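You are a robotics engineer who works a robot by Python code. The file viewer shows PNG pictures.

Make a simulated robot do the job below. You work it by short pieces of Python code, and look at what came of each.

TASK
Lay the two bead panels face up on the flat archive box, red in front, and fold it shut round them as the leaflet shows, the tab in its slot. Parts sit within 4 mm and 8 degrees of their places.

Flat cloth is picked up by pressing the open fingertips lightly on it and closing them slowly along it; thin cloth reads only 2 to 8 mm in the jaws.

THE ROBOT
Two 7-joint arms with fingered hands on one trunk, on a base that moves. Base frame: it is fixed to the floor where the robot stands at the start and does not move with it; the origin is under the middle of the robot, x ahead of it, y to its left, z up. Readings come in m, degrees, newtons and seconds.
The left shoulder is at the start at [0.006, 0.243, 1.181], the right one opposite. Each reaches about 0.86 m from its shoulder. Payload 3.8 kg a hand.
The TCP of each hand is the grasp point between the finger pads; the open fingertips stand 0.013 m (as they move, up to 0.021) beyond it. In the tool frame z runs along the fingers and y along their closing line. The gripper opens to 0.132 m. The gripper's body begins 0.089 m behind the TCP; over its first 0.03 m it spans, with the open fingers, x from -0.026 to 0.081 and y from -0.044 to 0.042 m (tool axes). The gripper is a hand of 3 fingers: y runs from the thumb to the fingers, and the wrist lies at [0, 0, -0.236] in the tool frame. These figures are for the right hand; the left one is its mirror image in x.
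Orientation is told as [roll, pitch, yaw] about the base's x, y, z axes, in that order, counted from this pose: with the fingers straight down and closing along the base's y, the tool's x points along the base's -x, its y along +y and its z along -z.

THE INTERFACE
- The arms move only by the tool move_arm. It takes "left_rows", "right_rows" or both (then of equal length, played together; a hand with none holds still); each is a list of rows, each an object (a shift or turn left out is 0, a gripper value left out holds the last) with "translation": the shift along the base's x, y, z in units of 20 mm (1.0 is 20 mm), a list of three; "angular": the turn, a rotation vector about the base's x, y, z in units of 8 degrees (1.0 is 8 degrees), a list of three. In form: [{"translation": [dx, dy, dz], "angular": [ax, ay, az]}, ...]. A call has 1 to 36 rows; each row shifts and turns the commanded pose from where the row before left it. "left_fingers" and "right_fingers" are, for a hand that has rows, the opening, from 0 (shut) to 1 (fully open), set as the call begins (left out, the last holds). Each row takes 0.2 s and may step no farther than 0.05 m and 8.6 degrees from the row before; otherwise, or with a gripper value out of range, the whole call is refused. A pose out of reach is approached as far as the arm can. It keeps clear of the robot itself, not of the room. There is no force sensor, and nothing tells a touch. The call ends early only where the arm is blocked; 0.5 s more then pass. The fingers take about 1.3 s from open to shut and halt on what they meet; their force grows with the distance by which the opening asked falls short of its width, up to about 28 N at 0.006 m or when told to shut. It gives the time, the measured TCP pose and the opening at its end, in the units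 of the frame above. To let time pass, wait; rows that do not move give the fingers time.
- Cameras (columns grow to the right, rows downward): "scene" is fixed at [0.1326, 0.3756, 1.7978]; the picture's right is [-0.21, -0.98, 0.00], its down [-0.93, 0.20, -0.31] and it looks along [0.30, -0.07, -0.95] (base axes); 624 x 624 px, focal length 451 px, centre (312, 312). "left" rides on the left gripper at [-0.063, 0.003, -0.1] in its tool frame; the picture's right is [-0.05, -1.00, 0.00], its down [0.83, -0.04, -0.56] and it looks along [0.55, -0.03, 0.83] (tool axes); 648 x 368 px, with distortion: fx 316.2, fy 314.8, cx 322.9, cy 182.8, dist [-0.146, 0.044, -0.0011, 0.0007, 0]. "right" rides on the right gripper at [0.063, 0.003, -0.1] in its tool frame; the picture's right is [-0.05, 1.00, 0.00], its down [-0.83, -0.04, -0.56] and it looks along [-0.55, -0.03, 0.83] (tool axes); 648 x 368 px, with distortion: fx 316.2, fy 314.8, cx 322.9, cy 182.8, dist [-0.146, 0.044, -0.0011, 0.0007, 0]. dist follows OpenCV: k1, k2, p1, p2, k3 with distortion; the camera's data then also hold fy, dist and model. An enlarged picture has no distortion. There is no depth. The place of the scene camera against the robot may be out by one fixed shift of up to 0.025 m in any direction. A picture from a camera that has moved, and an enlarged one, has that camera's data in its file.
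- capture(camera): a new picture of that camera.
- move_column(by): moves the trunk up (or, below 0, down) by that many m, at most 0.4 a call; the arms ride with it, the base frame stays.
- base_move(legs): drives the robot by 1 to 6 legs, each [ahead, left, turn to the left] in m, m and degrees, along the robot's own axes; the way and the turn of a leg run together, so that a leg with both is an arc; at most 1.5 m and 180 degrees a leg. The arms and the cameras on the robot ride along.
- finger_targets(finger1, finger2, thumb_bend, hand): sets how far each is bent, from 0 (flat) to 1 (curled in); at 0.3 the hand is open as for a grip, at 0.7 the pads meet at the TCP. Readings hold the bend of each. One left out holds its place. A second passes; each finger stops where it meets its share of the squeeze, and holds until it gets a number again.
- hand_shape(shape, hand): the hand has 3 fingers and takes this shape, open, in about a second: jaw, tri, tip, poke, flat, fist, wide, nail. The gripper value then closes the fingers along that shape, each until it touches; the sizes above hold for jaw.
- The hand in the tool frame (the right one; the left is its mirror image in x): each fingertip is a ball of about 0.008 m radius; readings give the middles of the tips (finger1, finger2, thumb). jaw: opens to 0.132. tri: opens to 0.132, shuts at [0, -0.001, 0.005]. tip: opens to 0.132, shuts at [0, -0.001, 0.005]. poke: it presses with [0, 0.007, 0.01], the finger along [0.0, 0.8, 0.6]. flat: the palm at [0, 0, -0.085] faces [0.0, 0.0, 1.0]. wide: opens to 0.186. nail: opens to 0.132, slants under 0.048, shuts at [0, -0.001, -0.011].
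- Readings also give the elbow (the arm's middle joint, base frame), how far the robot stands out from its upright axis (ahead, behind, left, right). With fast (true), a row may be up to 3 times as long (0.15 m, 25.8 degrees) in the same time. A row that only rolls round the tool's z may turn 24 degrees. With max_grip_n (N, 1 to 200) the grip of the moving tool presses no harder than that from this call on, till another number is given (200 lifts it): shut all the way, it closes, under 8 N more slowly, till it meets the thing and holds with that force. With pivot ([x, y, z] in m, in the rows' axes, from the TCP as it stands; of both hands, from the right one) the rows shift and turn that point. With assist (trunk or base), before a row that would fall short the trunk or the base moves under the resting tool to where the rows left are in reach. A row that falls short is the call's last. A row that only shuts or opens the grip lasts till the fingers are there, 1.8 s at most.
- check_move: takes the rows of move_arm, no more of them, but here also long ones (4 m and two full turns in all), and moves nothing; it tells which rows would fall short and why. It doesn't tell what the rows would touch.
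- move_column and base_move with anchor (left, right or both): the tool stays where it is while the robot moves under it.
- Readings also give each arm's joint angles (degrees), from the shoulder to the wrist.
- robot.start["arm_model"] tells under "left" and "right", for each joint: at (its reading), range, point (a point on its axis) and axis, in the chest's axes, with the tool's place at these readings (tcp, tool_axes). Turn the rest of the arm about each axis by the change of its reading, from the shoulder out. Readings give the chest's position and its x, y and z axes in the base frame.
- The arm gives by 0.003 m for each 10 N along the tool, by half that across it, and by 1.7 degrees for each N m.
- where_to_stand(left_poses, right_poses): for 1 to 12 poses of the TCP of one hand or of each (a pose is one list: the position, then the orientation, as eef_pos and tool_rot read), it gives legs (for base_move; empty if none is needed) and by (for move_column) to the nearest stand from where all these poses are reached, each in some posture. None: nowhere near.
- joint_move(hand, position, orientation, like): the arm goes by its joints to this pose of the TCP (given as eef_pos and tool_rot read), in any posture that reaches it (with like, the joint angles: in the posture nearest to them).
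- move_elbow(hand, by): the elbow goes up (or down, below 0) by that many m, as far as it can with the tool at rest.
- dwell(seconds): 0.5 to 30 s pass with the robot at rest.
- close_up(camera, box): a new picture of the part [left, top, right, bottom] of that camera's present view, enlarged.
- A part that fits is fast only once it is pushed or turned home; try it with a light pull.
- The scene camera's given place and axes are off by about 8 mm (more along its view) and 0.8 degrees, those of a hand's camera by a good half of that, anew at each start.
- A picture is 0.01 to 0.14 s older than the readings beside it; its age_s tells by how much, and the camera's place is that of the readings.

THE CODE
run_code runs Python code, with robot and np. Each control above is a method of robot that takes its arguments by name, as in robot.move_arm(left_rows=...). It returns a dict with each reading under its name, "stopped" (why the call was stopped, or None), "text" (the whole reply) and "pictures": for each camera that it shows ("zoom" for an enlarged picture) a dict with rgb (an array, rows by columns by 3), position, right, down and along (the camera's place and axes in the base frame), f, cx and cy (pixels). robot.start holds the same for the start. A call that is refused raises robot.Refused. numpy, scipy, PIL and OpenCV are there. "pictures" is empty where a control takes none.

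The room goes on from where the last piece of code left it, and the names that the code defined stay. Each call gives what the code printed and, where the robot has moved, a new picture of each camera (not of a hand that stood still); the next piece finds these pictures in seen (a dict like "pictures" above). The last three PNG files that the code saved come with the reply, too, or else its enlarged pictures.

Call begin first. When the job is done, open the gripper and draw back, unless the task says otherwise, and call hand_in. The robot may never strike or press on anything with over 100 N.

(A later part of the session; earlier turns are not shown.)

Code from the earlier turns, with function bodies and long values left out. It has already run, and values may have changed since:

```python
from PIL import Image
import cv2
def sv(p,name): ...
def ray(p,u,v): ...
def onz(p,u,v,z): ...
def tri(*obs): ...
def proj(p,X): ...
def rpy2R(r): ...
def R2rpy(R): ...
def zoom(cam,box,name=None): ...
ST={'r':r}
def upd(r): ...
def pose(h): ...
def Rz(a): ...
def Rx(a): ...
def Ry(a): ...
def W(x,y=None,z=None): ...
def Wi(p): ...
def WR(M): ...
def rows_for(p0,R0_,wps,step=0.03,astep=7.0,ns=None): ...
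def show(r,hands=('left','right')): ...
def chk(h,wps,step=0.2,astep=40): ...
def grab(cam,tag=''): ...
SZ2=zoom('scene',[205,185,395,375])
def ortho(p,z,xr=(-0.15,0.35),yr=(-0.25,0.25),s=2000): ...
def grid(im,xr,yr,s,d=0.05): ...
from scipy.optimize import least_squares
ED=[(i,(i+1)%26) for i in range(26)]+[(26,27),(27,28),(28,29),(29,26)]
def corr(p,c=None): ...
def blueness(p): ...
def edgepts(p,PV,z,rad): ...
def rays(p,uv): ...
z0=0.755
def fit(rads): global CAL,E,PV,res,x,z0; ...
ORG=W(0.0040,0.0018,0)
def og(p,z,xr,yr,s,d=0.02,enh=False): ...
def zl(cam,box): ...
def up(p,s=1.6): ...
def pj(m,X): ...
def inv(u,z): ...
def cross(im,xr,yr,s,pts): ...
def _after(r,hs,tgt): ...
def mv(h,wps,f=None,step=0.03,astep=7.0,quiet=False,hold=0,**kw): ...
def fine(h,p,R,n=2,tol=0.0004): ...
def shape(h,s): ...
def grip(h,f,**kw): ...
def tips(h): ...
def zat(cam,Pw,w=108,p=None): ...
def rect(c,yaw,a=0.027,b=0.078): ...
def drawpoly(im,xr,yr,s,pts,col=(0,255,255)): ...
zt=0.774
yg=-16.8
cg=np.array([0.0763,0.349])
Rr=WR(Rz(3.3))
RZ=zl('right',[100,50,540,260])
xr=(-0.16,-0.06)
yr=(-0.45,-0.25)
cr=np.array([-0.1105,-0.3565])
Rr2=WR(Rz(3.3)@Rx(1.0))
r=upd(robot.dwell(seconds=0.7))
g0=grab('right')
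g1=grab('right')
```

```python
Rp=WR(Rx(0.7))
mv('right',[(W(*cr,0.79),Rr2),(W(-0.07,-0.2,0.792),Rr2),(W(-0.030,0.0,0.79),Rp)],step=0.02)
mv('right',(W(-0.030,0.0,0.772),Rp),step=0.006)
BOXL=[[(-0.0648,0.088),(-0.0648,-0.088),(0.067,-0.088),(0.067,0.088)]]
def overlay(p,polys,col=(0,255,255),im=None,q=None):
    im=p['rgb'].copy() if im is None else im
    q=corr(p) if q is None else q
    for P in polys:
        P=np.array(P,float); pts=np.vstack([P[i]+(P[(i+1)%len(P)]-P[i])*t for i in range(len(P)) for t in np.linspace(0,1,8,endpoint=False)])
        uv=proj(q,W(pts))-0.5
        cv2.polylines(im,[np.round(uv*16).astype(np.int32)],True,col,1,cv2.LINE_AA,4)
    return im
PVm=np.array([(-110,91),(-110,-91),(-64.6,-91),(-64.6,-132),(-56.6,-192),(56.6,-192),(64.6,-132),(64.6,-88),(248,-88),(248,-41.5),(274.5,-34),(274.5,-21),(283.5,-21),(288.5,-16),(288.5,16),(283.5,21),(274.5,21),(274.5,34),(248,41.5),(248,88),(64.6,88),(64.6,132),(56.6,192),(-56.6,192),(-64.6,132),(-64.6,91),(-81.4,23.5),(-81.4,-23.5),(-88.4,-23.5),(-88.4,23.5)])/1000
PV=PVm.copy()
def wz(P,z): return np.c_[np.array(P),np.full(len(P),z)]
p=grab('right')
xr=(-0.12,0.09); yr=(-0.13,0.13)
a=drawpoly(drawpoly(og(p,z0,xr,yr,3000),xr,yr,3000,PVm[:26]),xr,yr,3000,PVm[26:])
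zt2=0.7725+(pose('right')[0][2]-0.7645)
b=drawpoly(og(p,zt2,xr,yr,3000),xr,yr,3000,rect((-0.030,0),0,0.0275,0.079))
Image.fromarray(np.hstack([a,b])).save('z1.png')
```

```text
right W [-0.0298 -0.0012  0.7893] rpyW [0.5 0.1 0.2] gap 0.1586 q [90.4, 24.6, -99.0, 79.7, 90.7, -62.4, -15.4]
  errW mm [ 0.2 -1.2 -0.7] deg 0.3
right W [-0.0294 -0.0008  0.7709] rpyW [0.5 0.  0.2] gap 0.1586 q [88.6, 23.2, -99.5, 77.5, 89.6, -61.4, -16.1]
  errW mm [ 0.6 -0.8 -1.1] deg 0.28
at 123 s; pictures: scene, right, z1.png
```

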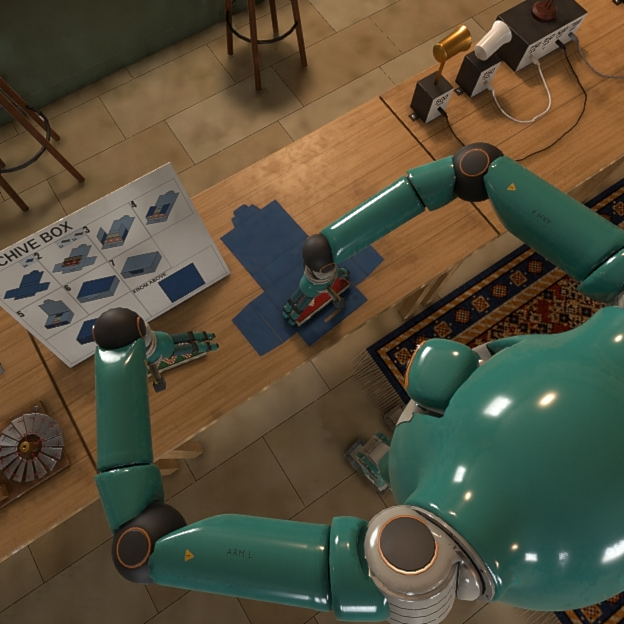

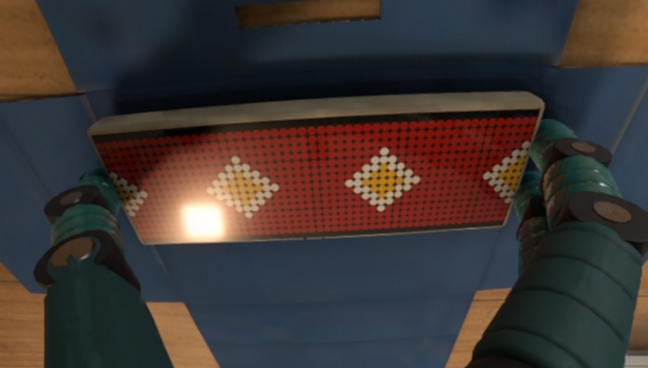

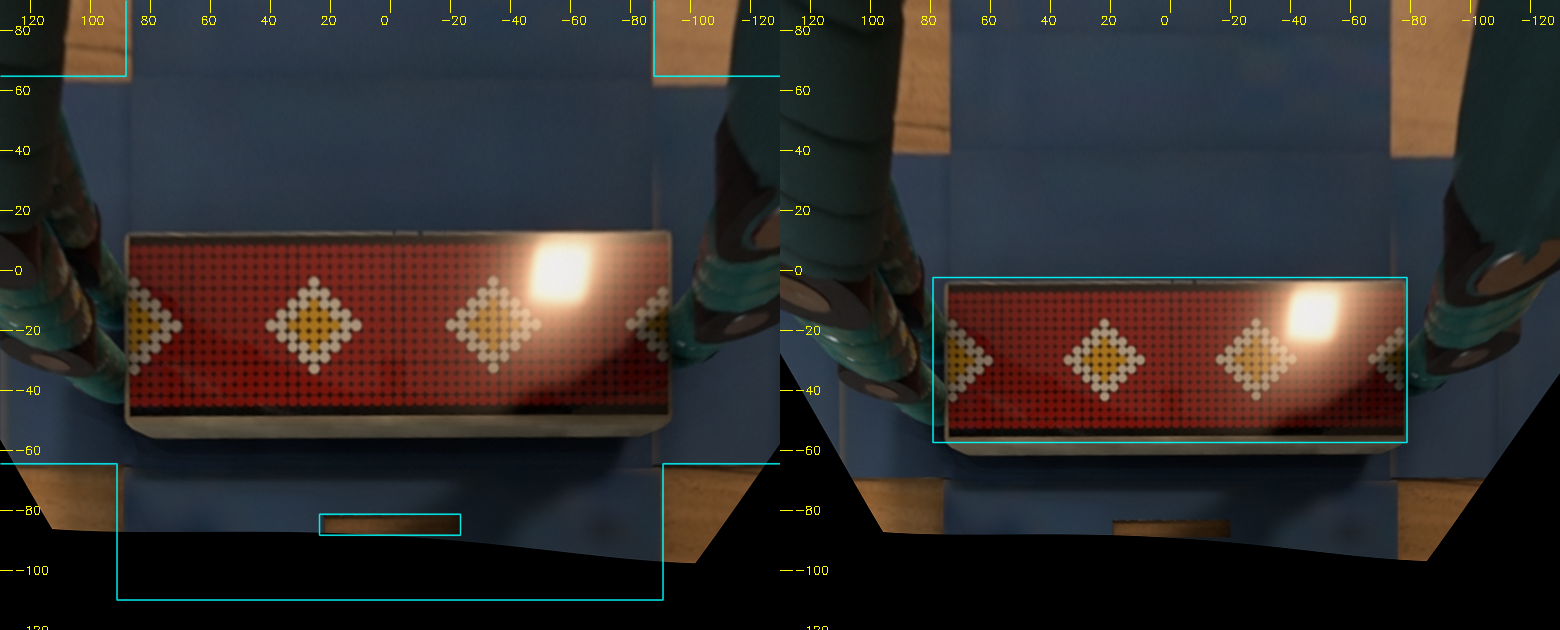

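```python
mv('right',[(W(-0.0306,0.0015,0.771),Rp),(W(-0.0306,0.0015,0.7668),Rp)],step=0.002)
grip('right',0.95)
mv('right',(W(-0.0306,0.0015,0.82),Rp),step=0.012)
mv('right',(W(-0.06,0.0,0.85),WR(np.eye(3))),step=0.02)
p=zl('right',[100,10,540,260])
xr=(-0.12,0.09); yr=(-0.13,0.13)
a=drawpoly(drawpoly(og(p,z0,xr,yr,3000),xr,yr,3000,PVm[:26]),xr,yr,3000,PVm[26:])
b=drawpoly(og(p,0.7745,xr,yr,3000),xr,yr,3000,rect((-0.030,0),0,0.0275,0.079))
Image.fromarray(np.hstack([a,b])).save('z1.png')
```

```text
right W [-0.0291  0.0014  0.7668] rpyW [0.6 0.  0.2] gap 0.1587 q [88.2, 22.8, -99.5, 76.8, 89.4, -61.2, -16.3]
  errW mm [ 1.5 -0.1  0. ] deg 0.22
right gap 0.1777 bend [0.08, 0.08, 0.0] tips [[0.0125, 0.0969, -0.009], [-0.0122, 0.0967, -0.0091], [-0.0004, -0.0974, -0.0122]]
right W [-0.0296 -0.0005  0.8194] rpyW [0.4 0.1 0.1] gap 0.1776 q [93.4, 26.7, -97.6, 82.9, 92.4, -64.5, -14.4]
  errW mm [ 1.  -2.  -0.6] deg 0.33
right W [-0.0578 -0.0013  0.8479] rpyW [ 0.2  0.2 -0.4] gap 0.1772 q [96.3, 30.0, -96.6, 92.3, 92.2, -66.3, -7.6]
  errW mm [ 2.2 -1.3 -2.1] deg 0.49
at 128 s; pictures: scene, right, z1.png
```

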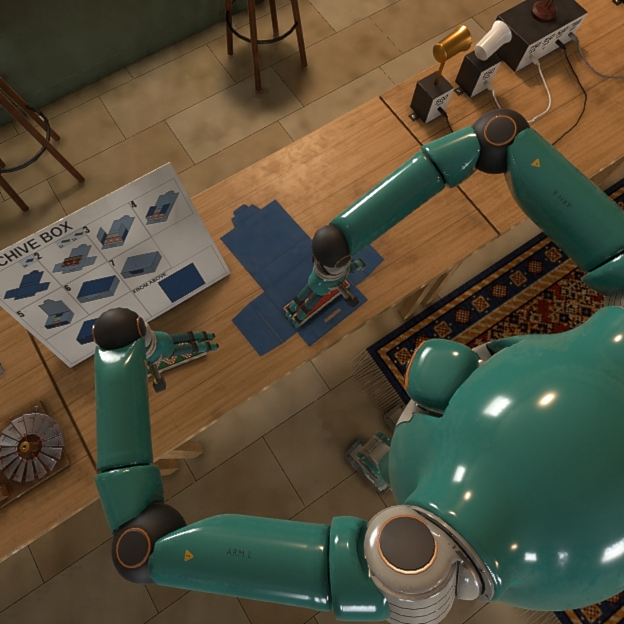

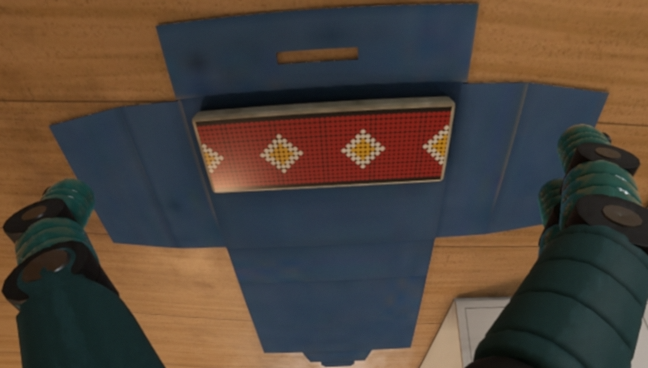

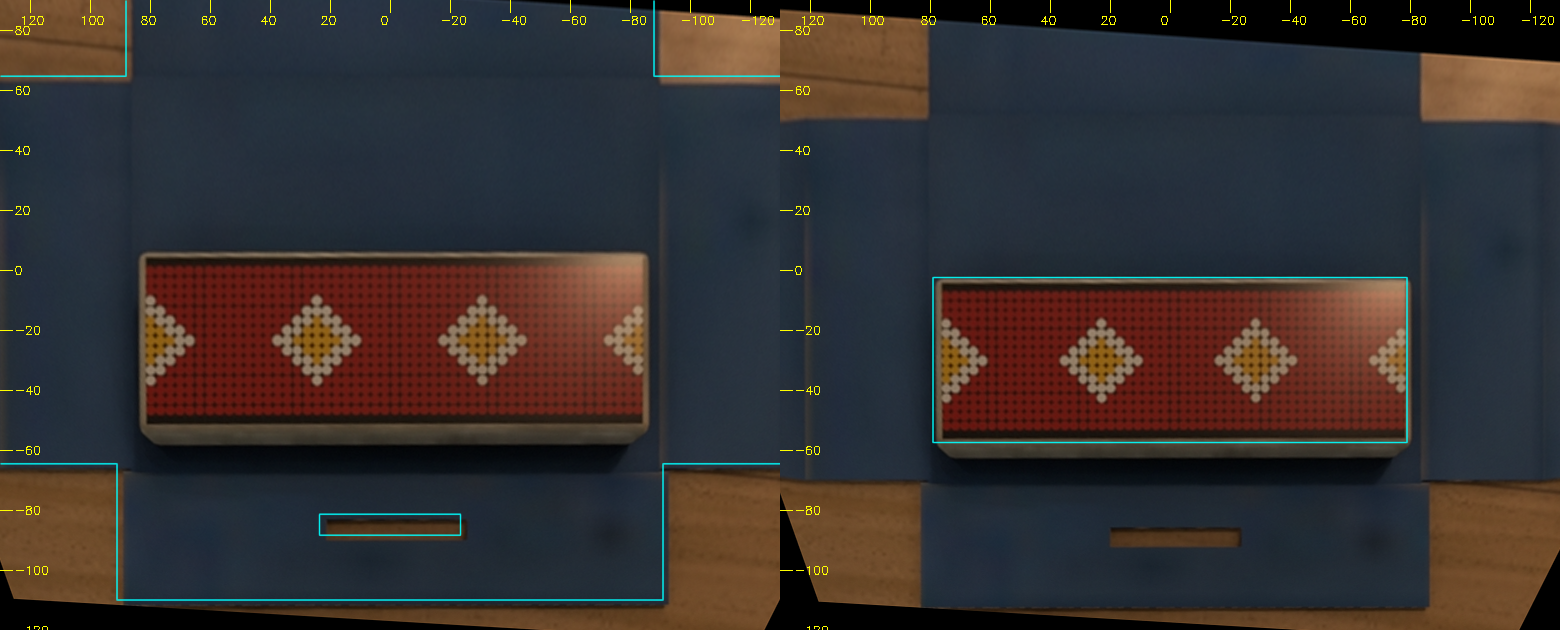

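```python
PVm[:,0]=np.array([-110.3,-110.3,-64.6,-64.6,-56.6,56.6,64.6,64.6,247.7,247.7,274,274,283,288,288,283,274,274,247.7,247.7,64.6,64.6,56.6,-56.6,-64.6,-64.6,-81.6,-81.6,-88.5,-88.5])/1000
def reg(p,edges=None,rads=(12,6,4),verbose=True):
    """planar pose (dx,dy,yaw) of the blank as this picture sees it, plus height offset"""
    x=np.zeros(4)
    sc=max(1,p['f']/400)
    def mod(x): return (np.c_[PVm,np.zeros(len(PVm))]@Rz(np.degrees(x[2])).T)[:,:2]+x[:2]
    q=corr(p)
    for rad in rads:
        e=edgepts(p,mod(x),z0+x[3],rad*sc)
        e=e[~np.isin(e[:,0],[10,11,12,14,15,16])]
        if edges is not None: e=e[np.isin(e[:,0],edges)]
        dd=rays(p,e[:,1:])@np.stack([q['right'],q['down'],q['along']]); dd/=np.linalg.norm(dd,axis=1)[:,None]
        ij=np.array(ED)[e[:,0].astype(int)]
        def res(x):
            pw=W(wz(mod(x),z0+x[3])); n=np.cross(pw[ij[:,0]]-q['position'],pw[ij[:,1]]-q['position']); n/=np.linalg.norm(n,axis=1)[:,None]
            return np.r_[(n*dd).sum(1)*p['f']/(0.7*sc),x[3]/0.001]
        s=least_squares(res,x,loss='soft_l1',x_scale=0.001); x=s.x
    if verbose: print('reg',p['cam'],len(e),'dx,dy mm',(x[:2]*1000).round(1),'yaw',round(np.degrees(x[2]),2),'dz',round(x[3]*1000,1),'med',np.median(np.abs(s.fun)).round(2))
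    q=dict(q); Rb=Rz(np.degrees(x[2])).T; o=W(x[0],x[1],x[3])
    q['position']=ORG+Rb@(q['position']-o)
    for k in ('right','down','along'): q[k]=Rb@q[k]
    return q,x
def oq(q,z,xr,yr,s,d=0.01): return grid(ortho(q,z,xr,yr,s),xr,yr,s,d)
q,_=reg(p); q2,_=reg(grab('right'))
mv('right',(W(-0.03,-0.27,0.88),WR(np.eye(3))))
ps=zl('scene',[235,225,385,375]); q3,_=reg(ps); reg(SZ2)
xr=(-0.075,0.02); yr=(-0.1,0.1)
Image.fromarray(np.vstack([drawpoly(oq(k,0.7745,xr,yr,5000),xr,yr,5000,rect((-0.030,0),0,0.0275,0.079)) for k in (q,q3)])).save('z1.png')
```

```text
reg right 85 dx,dy mm [-1.5 -1.7] yaw -0.04 dz -0.2 med 0.39
reg right 155 dx,dy mm [-1.5 -1.5] yaw 0.02 dz -0.0 med 0.22
right W [-0.0278 -0.2717  0.8784] rpyW [ 0.2  0.2 -0.2] gap 0.1772 q [92.6, 69.6, -100.4, 104.0, 95.4, -63.7, -37.9]
  errW mm [ 2.2 -1.7 -1.6] deg 0.35
reg scene 121 dx,dy mm [0.  0.3] yaw -0.04 dz 0.4 med 0.06
reg scene 174 dx,dy mm [0.1 0.3] yaw -0.04 dz 0.5 med 0.06
at 130 s; pictures: scene, right, z1.png
```

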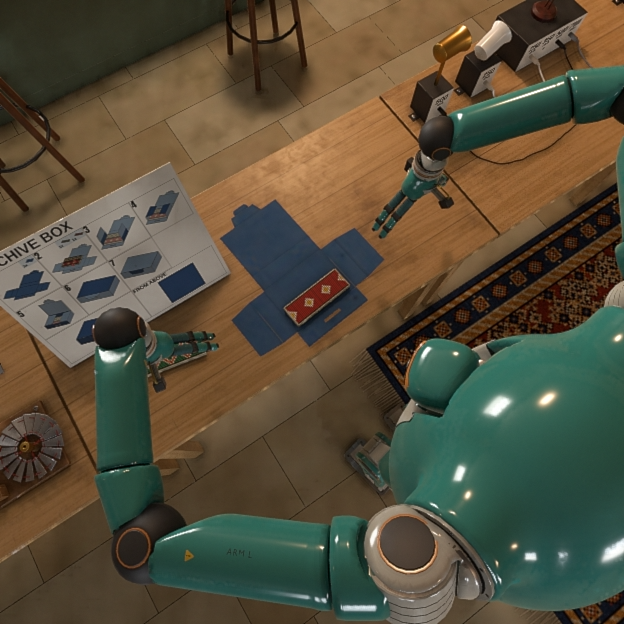

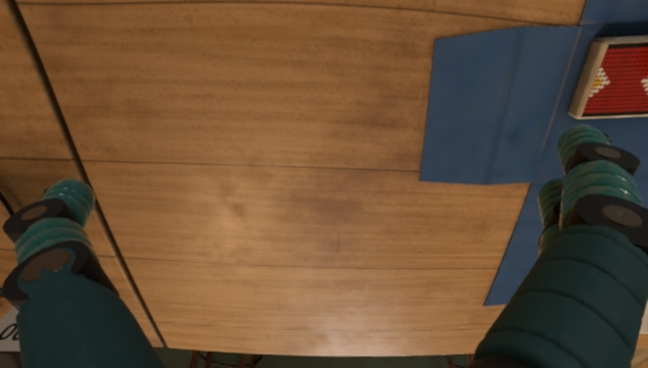

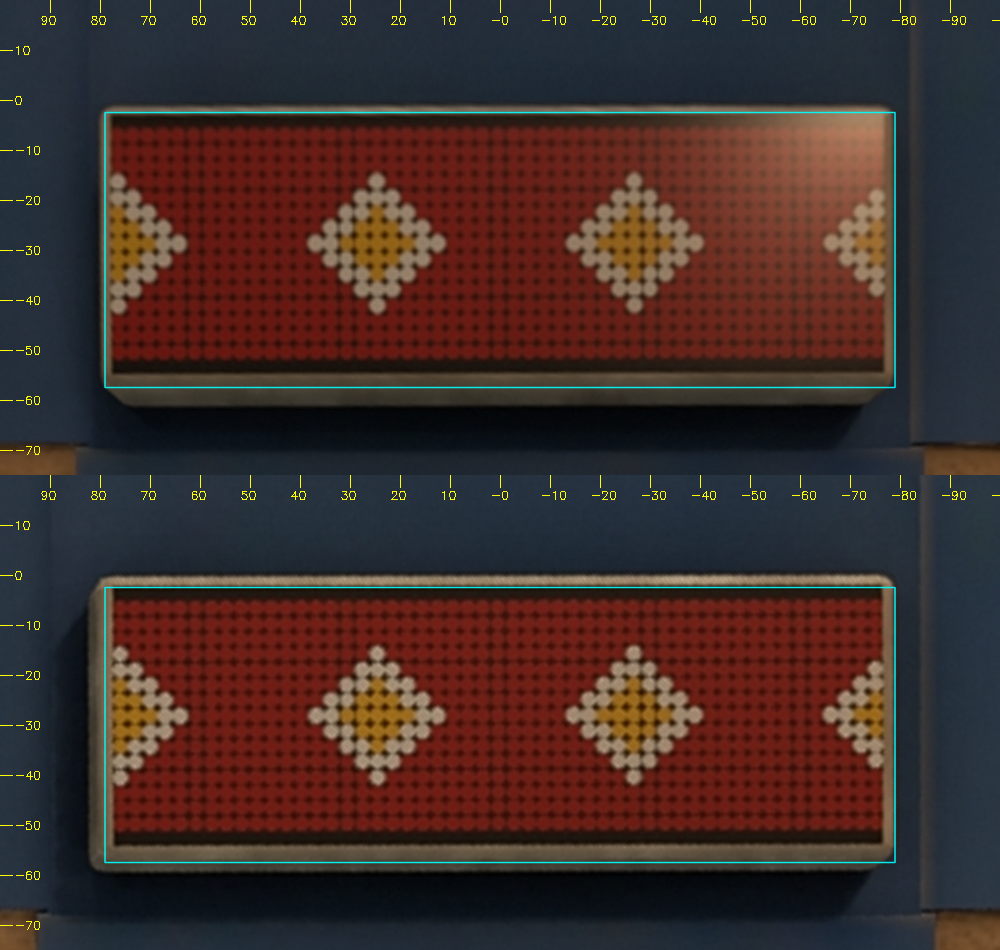

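```python
mv('right',[(W(-0.0306,0.0015,0.83),Rp)],step=0.03)
mv('right',[(W(-0.0306,0.0015,0.78),Rp),(W(-0.0306,0.0015,0.7668),Rp)],step=0.01)
grip('right',0.0,max_grip_n=12)
def chkpanel(h,cx,zt=0.7745,name='z1.png'):
    p=grab(h); q,x=reg(p,rads=(8,5,4))
    xr=(cx-0.04,cx+0.04); yr=(-0.1,0.1)
    im=drawpoly(oq(q,zt,xr,yr,5000),xr,yr,5000,rect((cx,0),0,0.028,0.079))
    cv2.line(im,(0,200),(1000,200),(0,255,255),1)
    return im
a=chkpanel('right',-0.030)
mv('right',[(W(-0.0306,0.0015,0.7690),Rp),(W(-0.0326,0.0012,0.7690),Rp),(W(-0.0326,0.0012,0.7668),Rp)],step=0.002)
b=chkpanel('right',-0.030)
Image.fromarray(np.vstack([a,b])).save('z1.png')
```

```text
right W [-0.0277  0.0001  0.8281] rpyW [0.3 0.1 0.1] gap 0.1772 q [93.9, 27.0, -96.8, 82.9, 93.0, -65.7, -14.8]
  errW mm [ 2.9 -1.4 -1.9] deg 0.42
right W [-0.0288  0.001   0.7652] rpyW [0.4 0.3 0.3] gap 0.1772 q [88.5, 22.7, -99.9, 76.7, 89.7, -61.0, -16.2]
  errW mm [ 1.8 -0.5 -1.6] deg 0.52
right gap 0.1593 bend [0.17, 0.18, 0.11] tips [[0.012, 0.0881, -0.0042], [-0.0123, 0.088, -0.0029], [-0.0007, -0.0881, -0.0046]]
reg right 41 dx,dy mm [-0.4 -1.2] yaw -0.04 dz -0.2 med 0.26
right W [-0.0303 -0.0009  0.7673] rpyW [0.3 0.2 0.1] gap 0.1597 q [88.6, 22.9, -99.9, 77.3, 89.4, -61.0, -15.7]
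  errW mm [ 2.3 -2.1  0.5] deg 0.46
reg right 38 dx,dy mm [ 0.8 -0.6] yaw -0.31 dz 0.5 med 0.24
at 137 s; pictures: scene, right, z1.png
```

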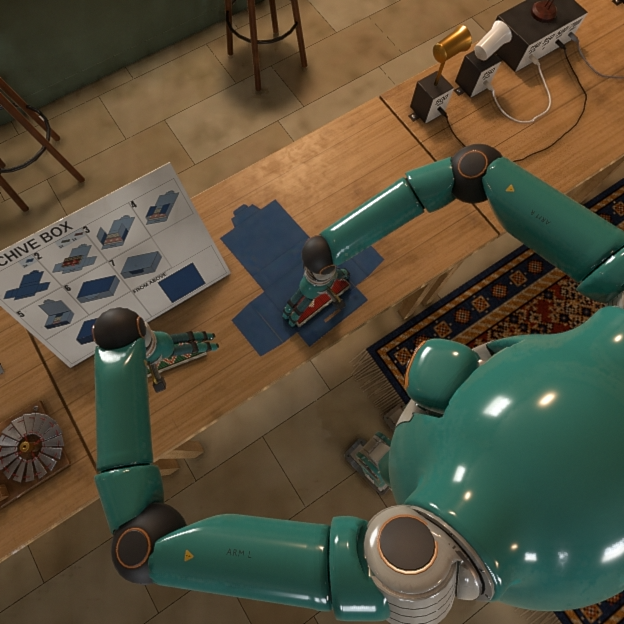

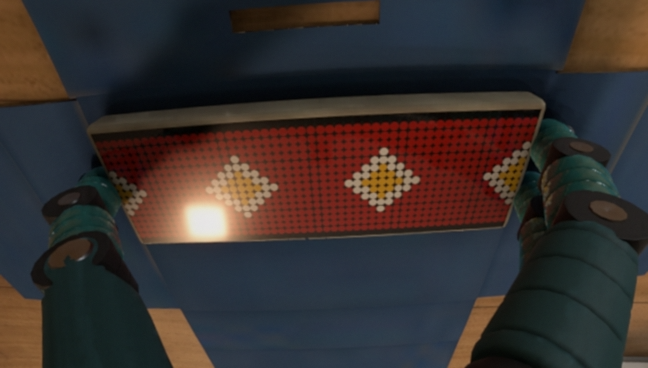

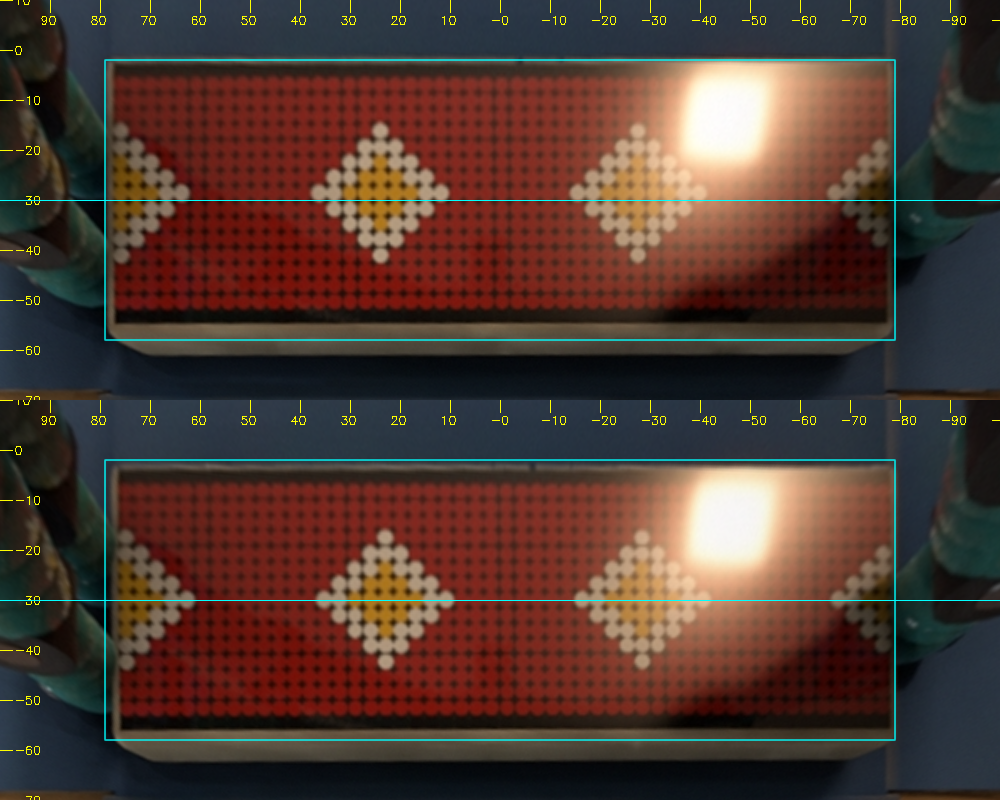

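```python
mv('right',[(W(-0.0326,0.0012,0.7685),Rp),(W(-0.0328,0.0024,0.7685),Rp),(W(-0.0328,0.0024,0.7668),Rp)],step=0.002)
a=chkpanel('right',-0.030)
grip('right',0.95)
mv('right',[(W(-0.0328,0.0024,0.80),Rp)],step=0.012)
mv('right',(W(-0.03,-0.27,0.88),WR(np.eye(3))))
Rg=WR(Rz(180-16.8)@Rx(0.8))
mv('left',(W(*cg,0.80),Rg),f=0.96,step=0.02)
mv('left',(W(*cg,0.775),Rg),step=0.008)
print(tips('left'))
p=grab('left')
xr=(0.02,0.14); yr=(0.25,0.45)
b=drawpoly(og(p,0.7725,xr,yr,5000,0.01),xr,yr,5000,rect(cg,yg,0.028,0.079))
Image.fromarray(np.vstack([a,b])).save('z1.png')
```

```text
right W [-0.0313  0.0003  0.7671] rpyW [0.4 0.2 0.1] gap 0.1596 q [88.6, 22.9, -99.8, 77.5, 89.4, -61.0, -15.5]
  errW mm [ 1.5 -2.1  0.3] deg 0.37
reg right 42 dx,dy mm [-1.9 -0.8] yaw -0.04 dz -0.4 med 0.33
right gap 0.1758 bend [0.09, 0.07, 0.0] tips [[0.0118, 0.0957, -0.0089], [-0.0119, 0.0972, -0.0086], [-0.001, -0.097, -0.0106]]
right W [-0.0312  0.0014  0.7996] rpyW [0.3 0.2 0.1] gap 0.1757 q [91.2, 25.2, -97.9, 81.1, 90.7, -63.7, -14.5]
  errW mm [ 1.6 -1.  -0.4] deg 0.46
right W [-0.0289 -0.2722  0.8784] rpyW [0.3 0.2 0.1] gap 0.1757 q [91.5, 69.3, -99.5, 103.6, 95.1, -64.0, -38.3]
  errW mm [ 1.1 -2.2 -1.6] deg 0.37
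left W [0.0765 0.3504 0.7998] rpyW [  0.4   0.1 163.2] gap 0.1787 q [64.0, 49.2, -58.4, 57.2, -102.8, 79.4, 90.3]
  errW mm [ 0.2  1.4 -0.2] deg 0.41
left W [0.0757 0.3504 0.7739] rpyW [  0.4   0.2 163.2] gap 0.1787 q [62.8, 46.9, -59.1, 53.8, -103.5, 76.8, 88.9]
  errW mm [-0.6  1.4 -1.1] deg 0.45
[[0.0357 0.2608 0.785 ]
 [0.0596 0.2532 0.7843]
 [0.1045 0.444  0.7866]]
at 145 s; pictures: scene, right, left, z1.png
```

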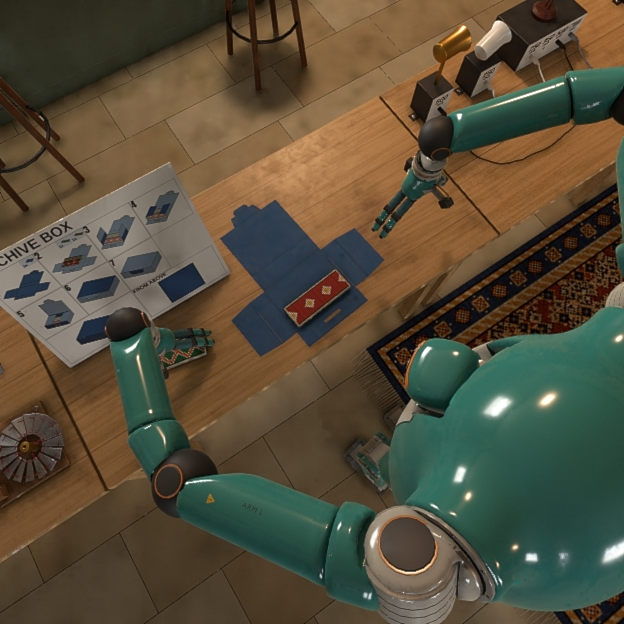

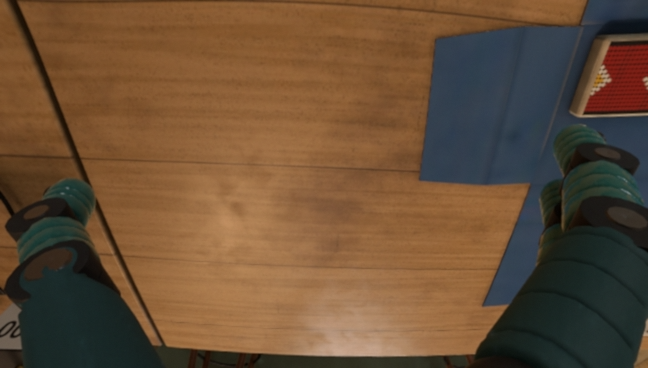

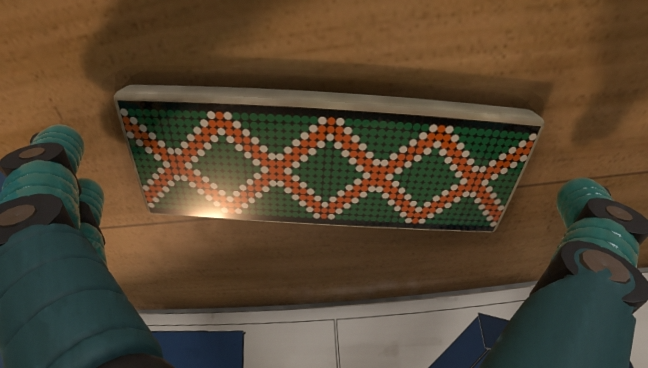

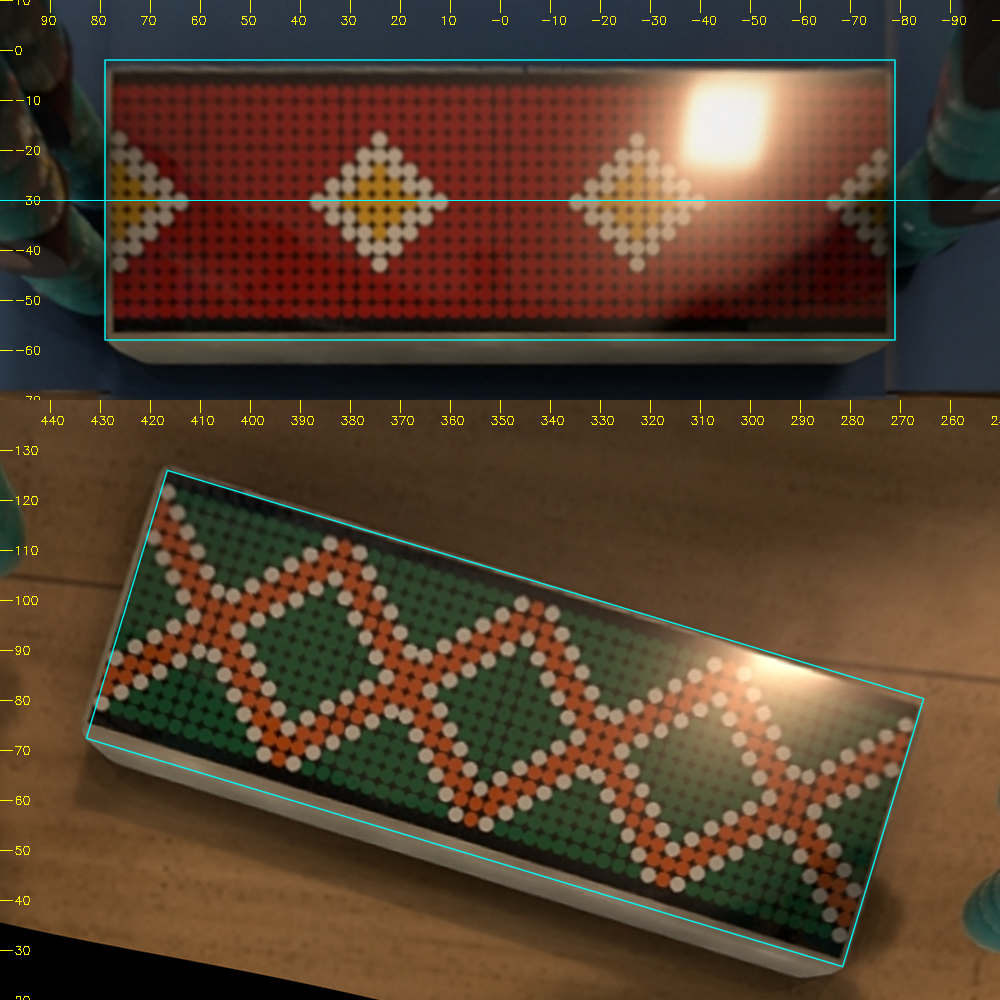

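```python
Rg=WR(Rz(180-16.8)@Rx(1.1))
mv('left',(W(*cg,0.7648),Rg),step=0.005,f=0.93)
grip('left',0.0,max_grip_n=12)
r=upd(robot.dwell(seconds=0.7)); print(tips('left')); show(r,['left'])
g0=grab('left')
mv('left',(W(*cg,0.776),Rg),step=0.003)
g1=grab('left')
Image.fromarray(np.vstack([g0['rgb'],g1['rgb']])).save('z1.png')
```

```text
left W [0.0763 0.3504 0.7636] rpyW [  1.   0. 163.] gap 0.1712 q [62.4, 45.7, -59.2, 51.5, -103.3, 75.9, 87.6]
  errW mm [-0.   1.4 -1.2] deg 0.22
left gap 0.1621 bend [0.19, 0.19, 0.05] tips [[-0.012, 0.0858, -0.0028], [0.0116, 0.0863, -0.0032], [-0.0003, -0.0886, -0.0052]]
[[0.0397 0.2705 0.7691]
 [0.0622 0.2632 0.7696]
 [0.1019 0.4339 0.7688]]
left W [0.0763 0.349  0.765 ] rpyW [  0.9   0.  163. ] gap 0.1615 q [62.5, 45.7, -59.2, 51.4, -103.4, 76.0, 87.6]
left W [0.077  0.3497 0.7751] rpyW [  1.    0.1 163. ] gap 0.1614 q [63.0, 46.7, -58.9, 53.0, -103.0, 77.1, 88.3]
  errW mm [ 0.7  0.7 -0.9] deg 0.24
at 150 s; pictures: scene, left, z1.png
```

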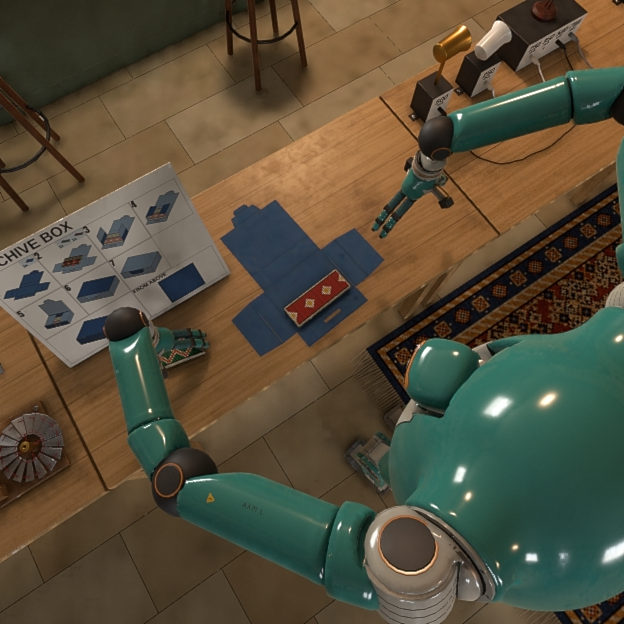

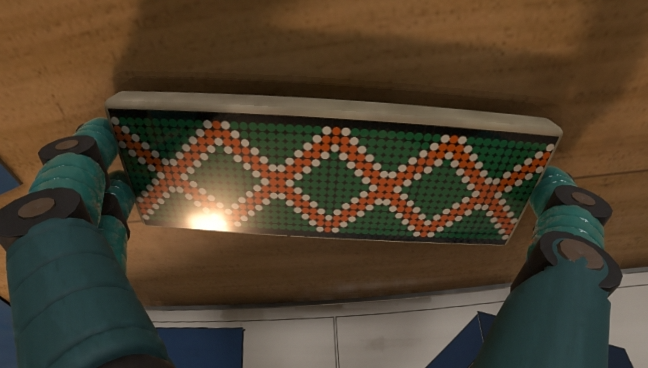

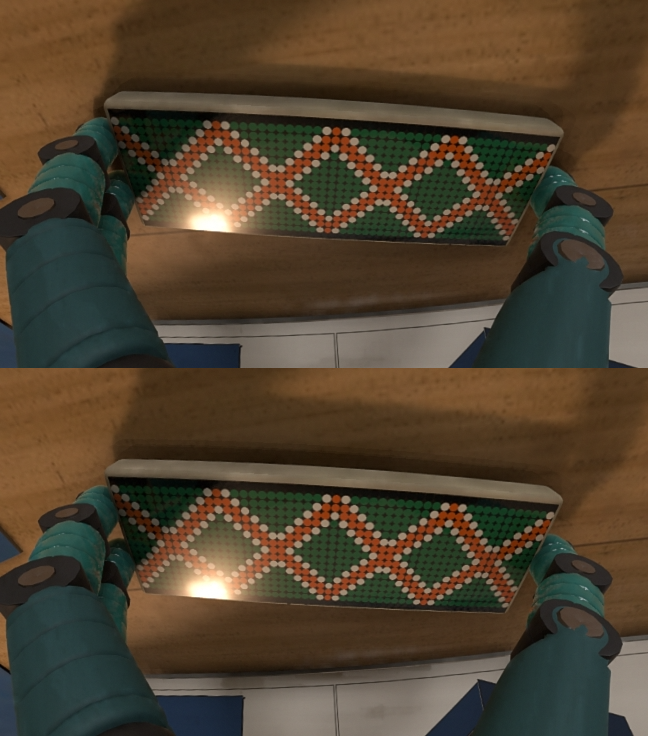

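```python
Rq=WR(Rz(180)@Rx(1.0))
mv('left',[(W(*cg,0.795),Rg),(W(0.05,0.18,0.795),WR(Rz(172)@Rx(1))),(W(0.034,0.0,0.795),Rq)],step=0.02)
mv('left',(W(0.034,0.0,0.772),Rq),step=0.006)
def chk2(h,cx,zt):
    p=grab(h); q,x=reg(p,rads=(8,5,4))
    xr=(cx-0.05,cx+0.04); yr=(-0.1,0.1)
    im=drawpoly(oq(q,zt,xr,yr,5000),xr,yr,5000,rect((cx,0),0,0.028,0.079))
    cv2.line(im,(0,200),(1000,200),(0,255,255),1); cv2.line(im,(500,0),(500,400),(0,255,255),1)
    return im
Image.fromarray(chk2('left',0.030,0.7725+pose('left')[0][2]-0.7645)).save('z1.png')
```

```text
left W [0.0341 0.0014 0.7949] rpyW [   0.8    0.4 -179.8] gap 0.1613 q [73.3, 16.0, -64.5, 60.3, -113.5, 83.9, 144.8]
  errW mm [ 0.1  1.4 -0.1] deg 0.49
left W [0.0348 0.0007 0.7702] rpyW [   0.8    0.4 -179.8] gap 0.1613 q [72.0, 14.3, -65.5, 56.7, -114.4, 81.2, 143.1]
  errW mm [ 0.8  0.7 -1.8] deg 0.49
reg left 40 dx,dy mm [-0.7  0.5] yaw -0.18 dz -0.4 med 0.14
at 155 s; pictures: scene, left, z1.png
```

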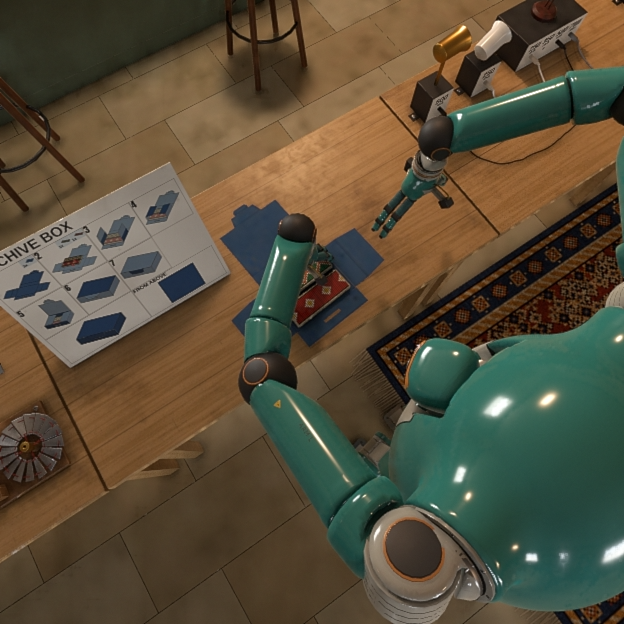

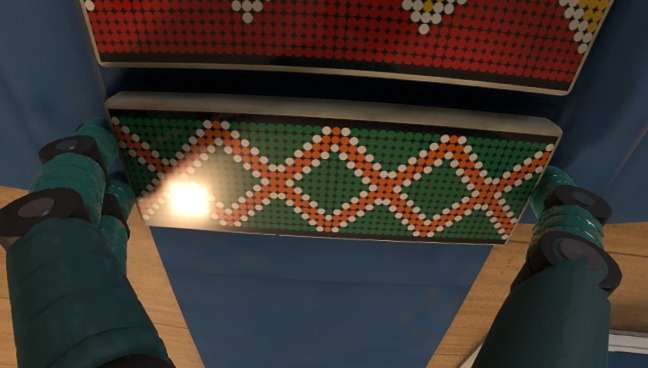

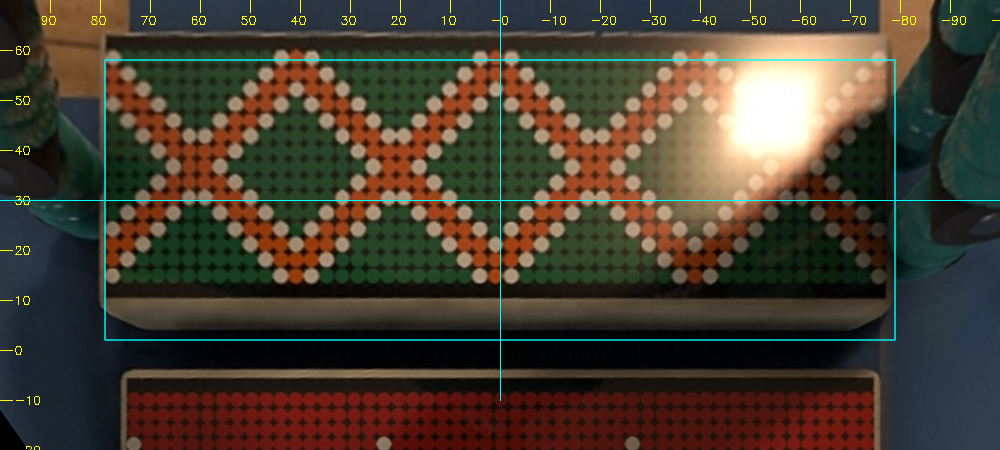

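```python
mv('left',[(W(0.0275,-0.0008,0.772),Rq),(W(0.0275,-0.0008,0.7678),Rq)],step=0.003)
Image.fromarray(chk2('left',0.030,0.7745)).save('z1.png')
```

```text
left W [ 0.0287 -0.0006  0.7666] rpyW [   0.8    0.4 -179.8] gap 0.1614 q [71.3, 14.8, -65.9, 58.5, -114.8, 81.2, 144.3]
  errW mm [ 1.2  0.2 -1.2] deg 0.49
reg left 39 dx,dy mm [1.5 0.3] yaw -0.25 dz 0.5 med 0.16
at 156 s; pictures: scene, left, z1.png
```

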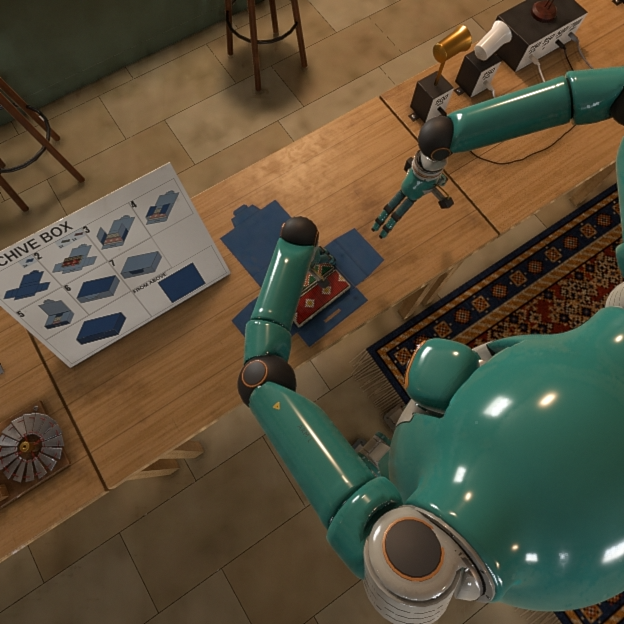

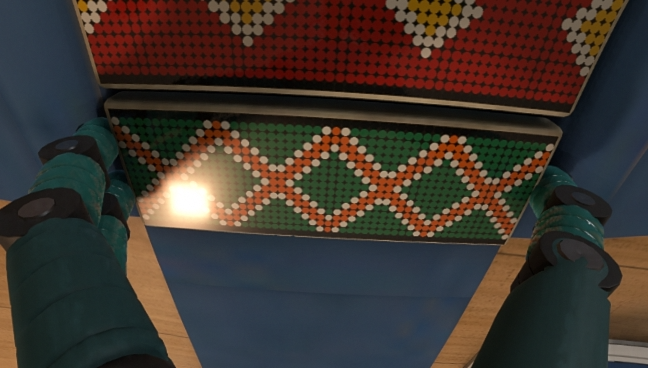

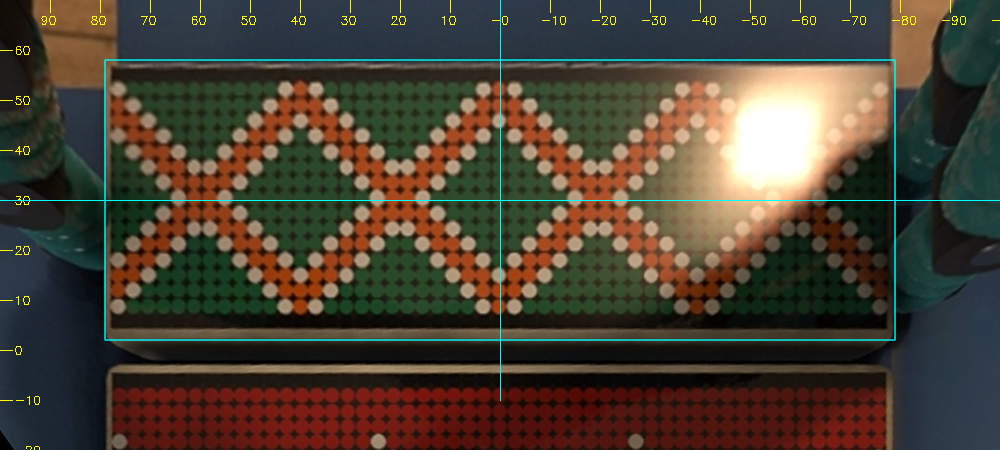

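```python
grip('left',0.95)
mv('left',(W(0.0275,-0.0008,0.82),Rq),step=0.012)
mv('left',(W(-0.04,0.32,0.90),WR(Rz(150))))
def scenecheck(name='z1.png',edges=None):
    ps=zl('scene',[235,225,385,375]); q3,x=reg(ps,edges=edges)
    xr=(-0.08,0.08); yr=(-0.11,0.11)
    im=oq(q3,0.7745,xr,yr,4500)
    for cx in (-0.03,0.03): im=drawpoly(im,xr,yr,4500,rect((cx,0),0,0.028,0.079))
    Image.fromarray(im).save(name); return x
scenecheck()
```

```text
left gap 0.1745 bend [0.09, 0.09, 0.0] tips [[-0.0121, 0.0956, -0.0085], [0.0118, 0.0961, -0.0082], [-0.0001, -0.097, -0.0115]]
left W [0.0282 0.0004 0.8191] rpyW [   0.8    0.4 -179.8] gap 0.1761 q [74.4, 18.2, -63.7, 65.2, -112.4, 86.6, 147.3]
  errW mm [ 0.7  1.2 -0.9] deg 0.49
left W [-0.041   0.3201  0.8965] rpyW [  0.2   0.2 149.9] gap 0.1761 q [59.4, 71.0, -53.6, 102.5, -96.9, 87.3, 101.9]
  errW mm [-1.   0.1 -3.5] deg 0.3
reg scene 121 dx,dy mm [-0.5  0.8] yaw -0.05 dz 0.4 med 0.07
at 162 s; pictures: scene, left, z1.png
```

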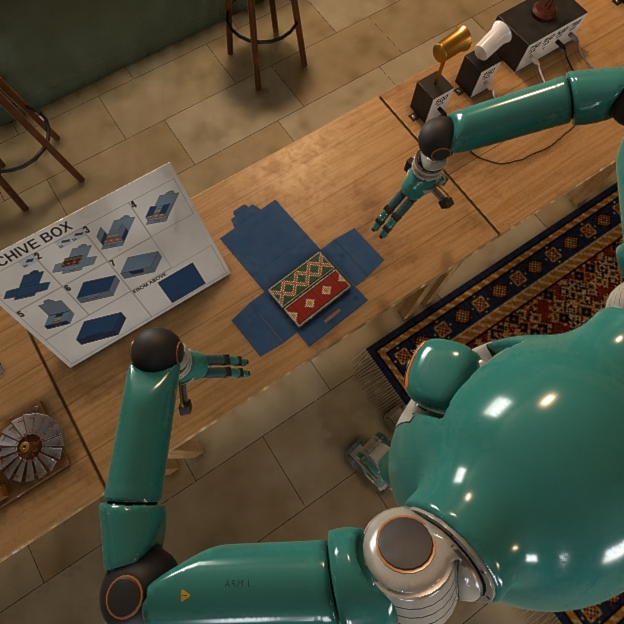

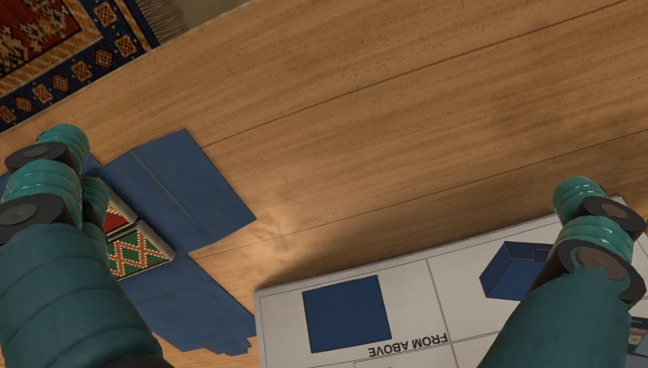

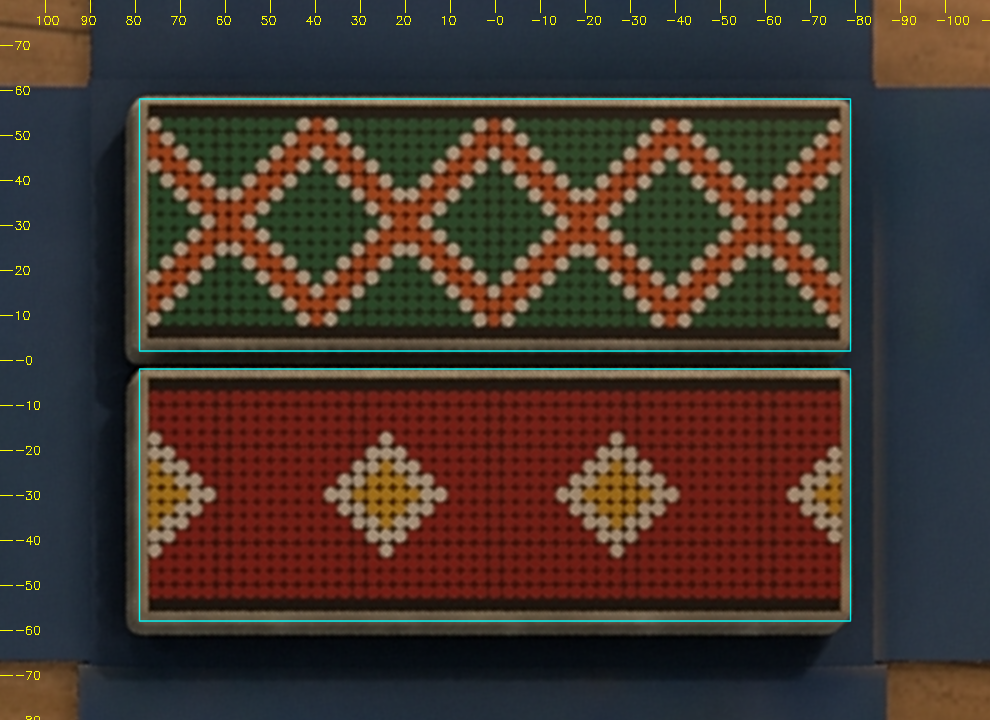

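```python
shape('left','jaw'); grip('left',1.0,max_grip_n=30)
Rh=WR(Rz(90))
mv('left',[(W(0,0.1,0.86),WR(Rz(110))),(W(-0.001,0.0,0.82),Rh),(W(-0.001,0.0,0.79),Rh)],step=0.025)
for z in (0.780,0.778,0.776,0.775,0.774,0.773,0.772):
    r=mv('left',(W(-0.001,0,z),Rh),quiet=True,step=0.005); t=tips('left')
    print(z,Wi(pose('left')[0]),t[:,2],t[:,0],r['left_finger_gap'])
```

```text
left gap 0.1316 bend [0.3, 0.3, 0.3] tips [[-0.0116, 0.0739, 0.0048], [0.0121, 0.0733, 0.0054], [0.0005, -0.0752, 0.0042]]
left W [-0.001   0.001   0.7879] rpyW [ 0.1  0.2 90.1] gap 0.1307 q [73.7, 20.0, -71.2, 70.4, -109.8, 82.1, 62.8]
  errW mm [ 0.   1.  -2.1] deg 0.24
0.78 [0.0008 0.0003 0.7785] [0.7736 0.7732 0.7743] [-0.0731 -0.0724  0.076 ] 0.1307
0.778 [-0.001   0.0011  0.7769] [0.772  0.7716 0.7727] [-0.0749 -0.0743  0.0742] 0.1307
0.776 [-0.0002  0.0004  0.7749] [0.77   0.7696 0.7707] [-0.0742 -0.0735  0.075 ] 0.1307
0.775 [-0.0001  0.0004  0.7744] [0.7695 0.7691 0.7702] [-0.074  -0.0734  0.0751] 0.1307
0.774 [-0.0006  0.0011  0.7731] [0.7682 0.7678 0.7689] [-0.0745 -0.0738  0.0747] 0.1306
0.773 [-0.001   0.0012  0.773 ] [0.7681 0.7677 0.7688] [-0.0749 -0.0742  0.0742] 0.1311
0.772 [-0.0006  0.0011  0.773 ] [0.7662 0.7679 0.7685] [-0.0742 -0.0738  0.0746] 0.1319
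at 171 s; pictures: scene, left
```

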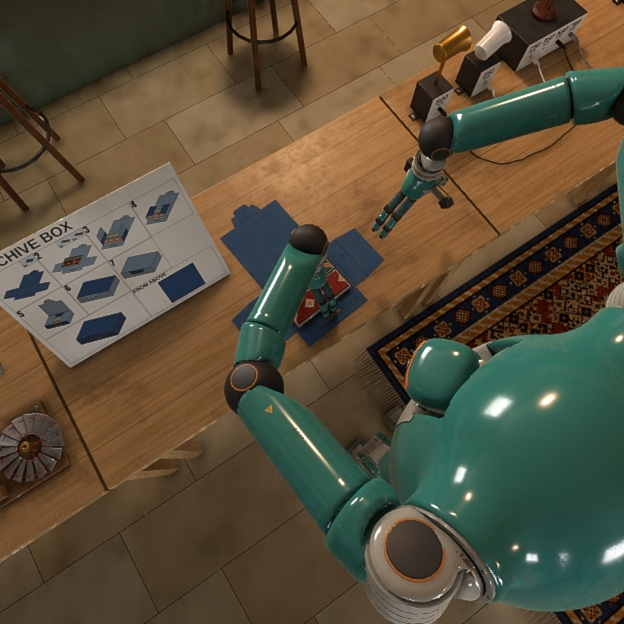

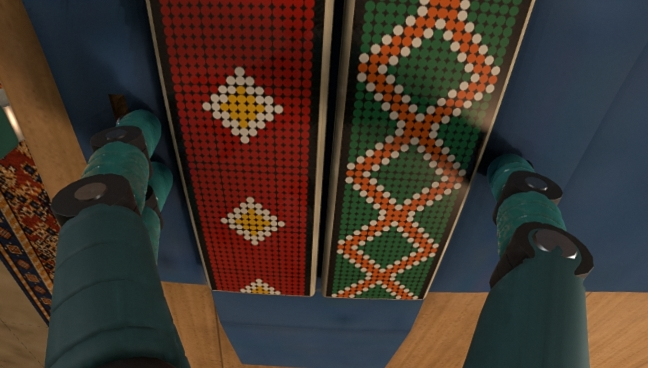

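```python
r=mv('left',(W(-0.001,0,0.771),Rh),quiet=True); print(Wi(pose('left')[0]),tips('left'),r['left_finger_gap'])
shape('right','jaw'); shape('right','nail'); grip('right',0.34,max_grip_n=30)
NZ=zat('left',Wi(pose('right')[0]),108)
print(tips('right'))
```

```text
[-0.0009  0.0011  0.773 ] [[-0.0753  0.013   0.768 ]
 [-0.0754 -0.0115  0.7664]
 [ 0.0743  0.0007  0.7687]] 0.1318
right gap 0.0407 bend [0.62, 0.62, 0.46] tips [[0.0115, 0.0282, -0.0119], [-0.0122, 0.0285, -0.0121], [-0.001, -0.0298, -0.011]]
[[-0.0406 -0.2437  0.8907]
 [-0.0169 -0.2433  0.8908]
 [-0.0279 -0.3017  0.8896]]
at 175 s; pictures: scene, right, 210_zoom.png
```

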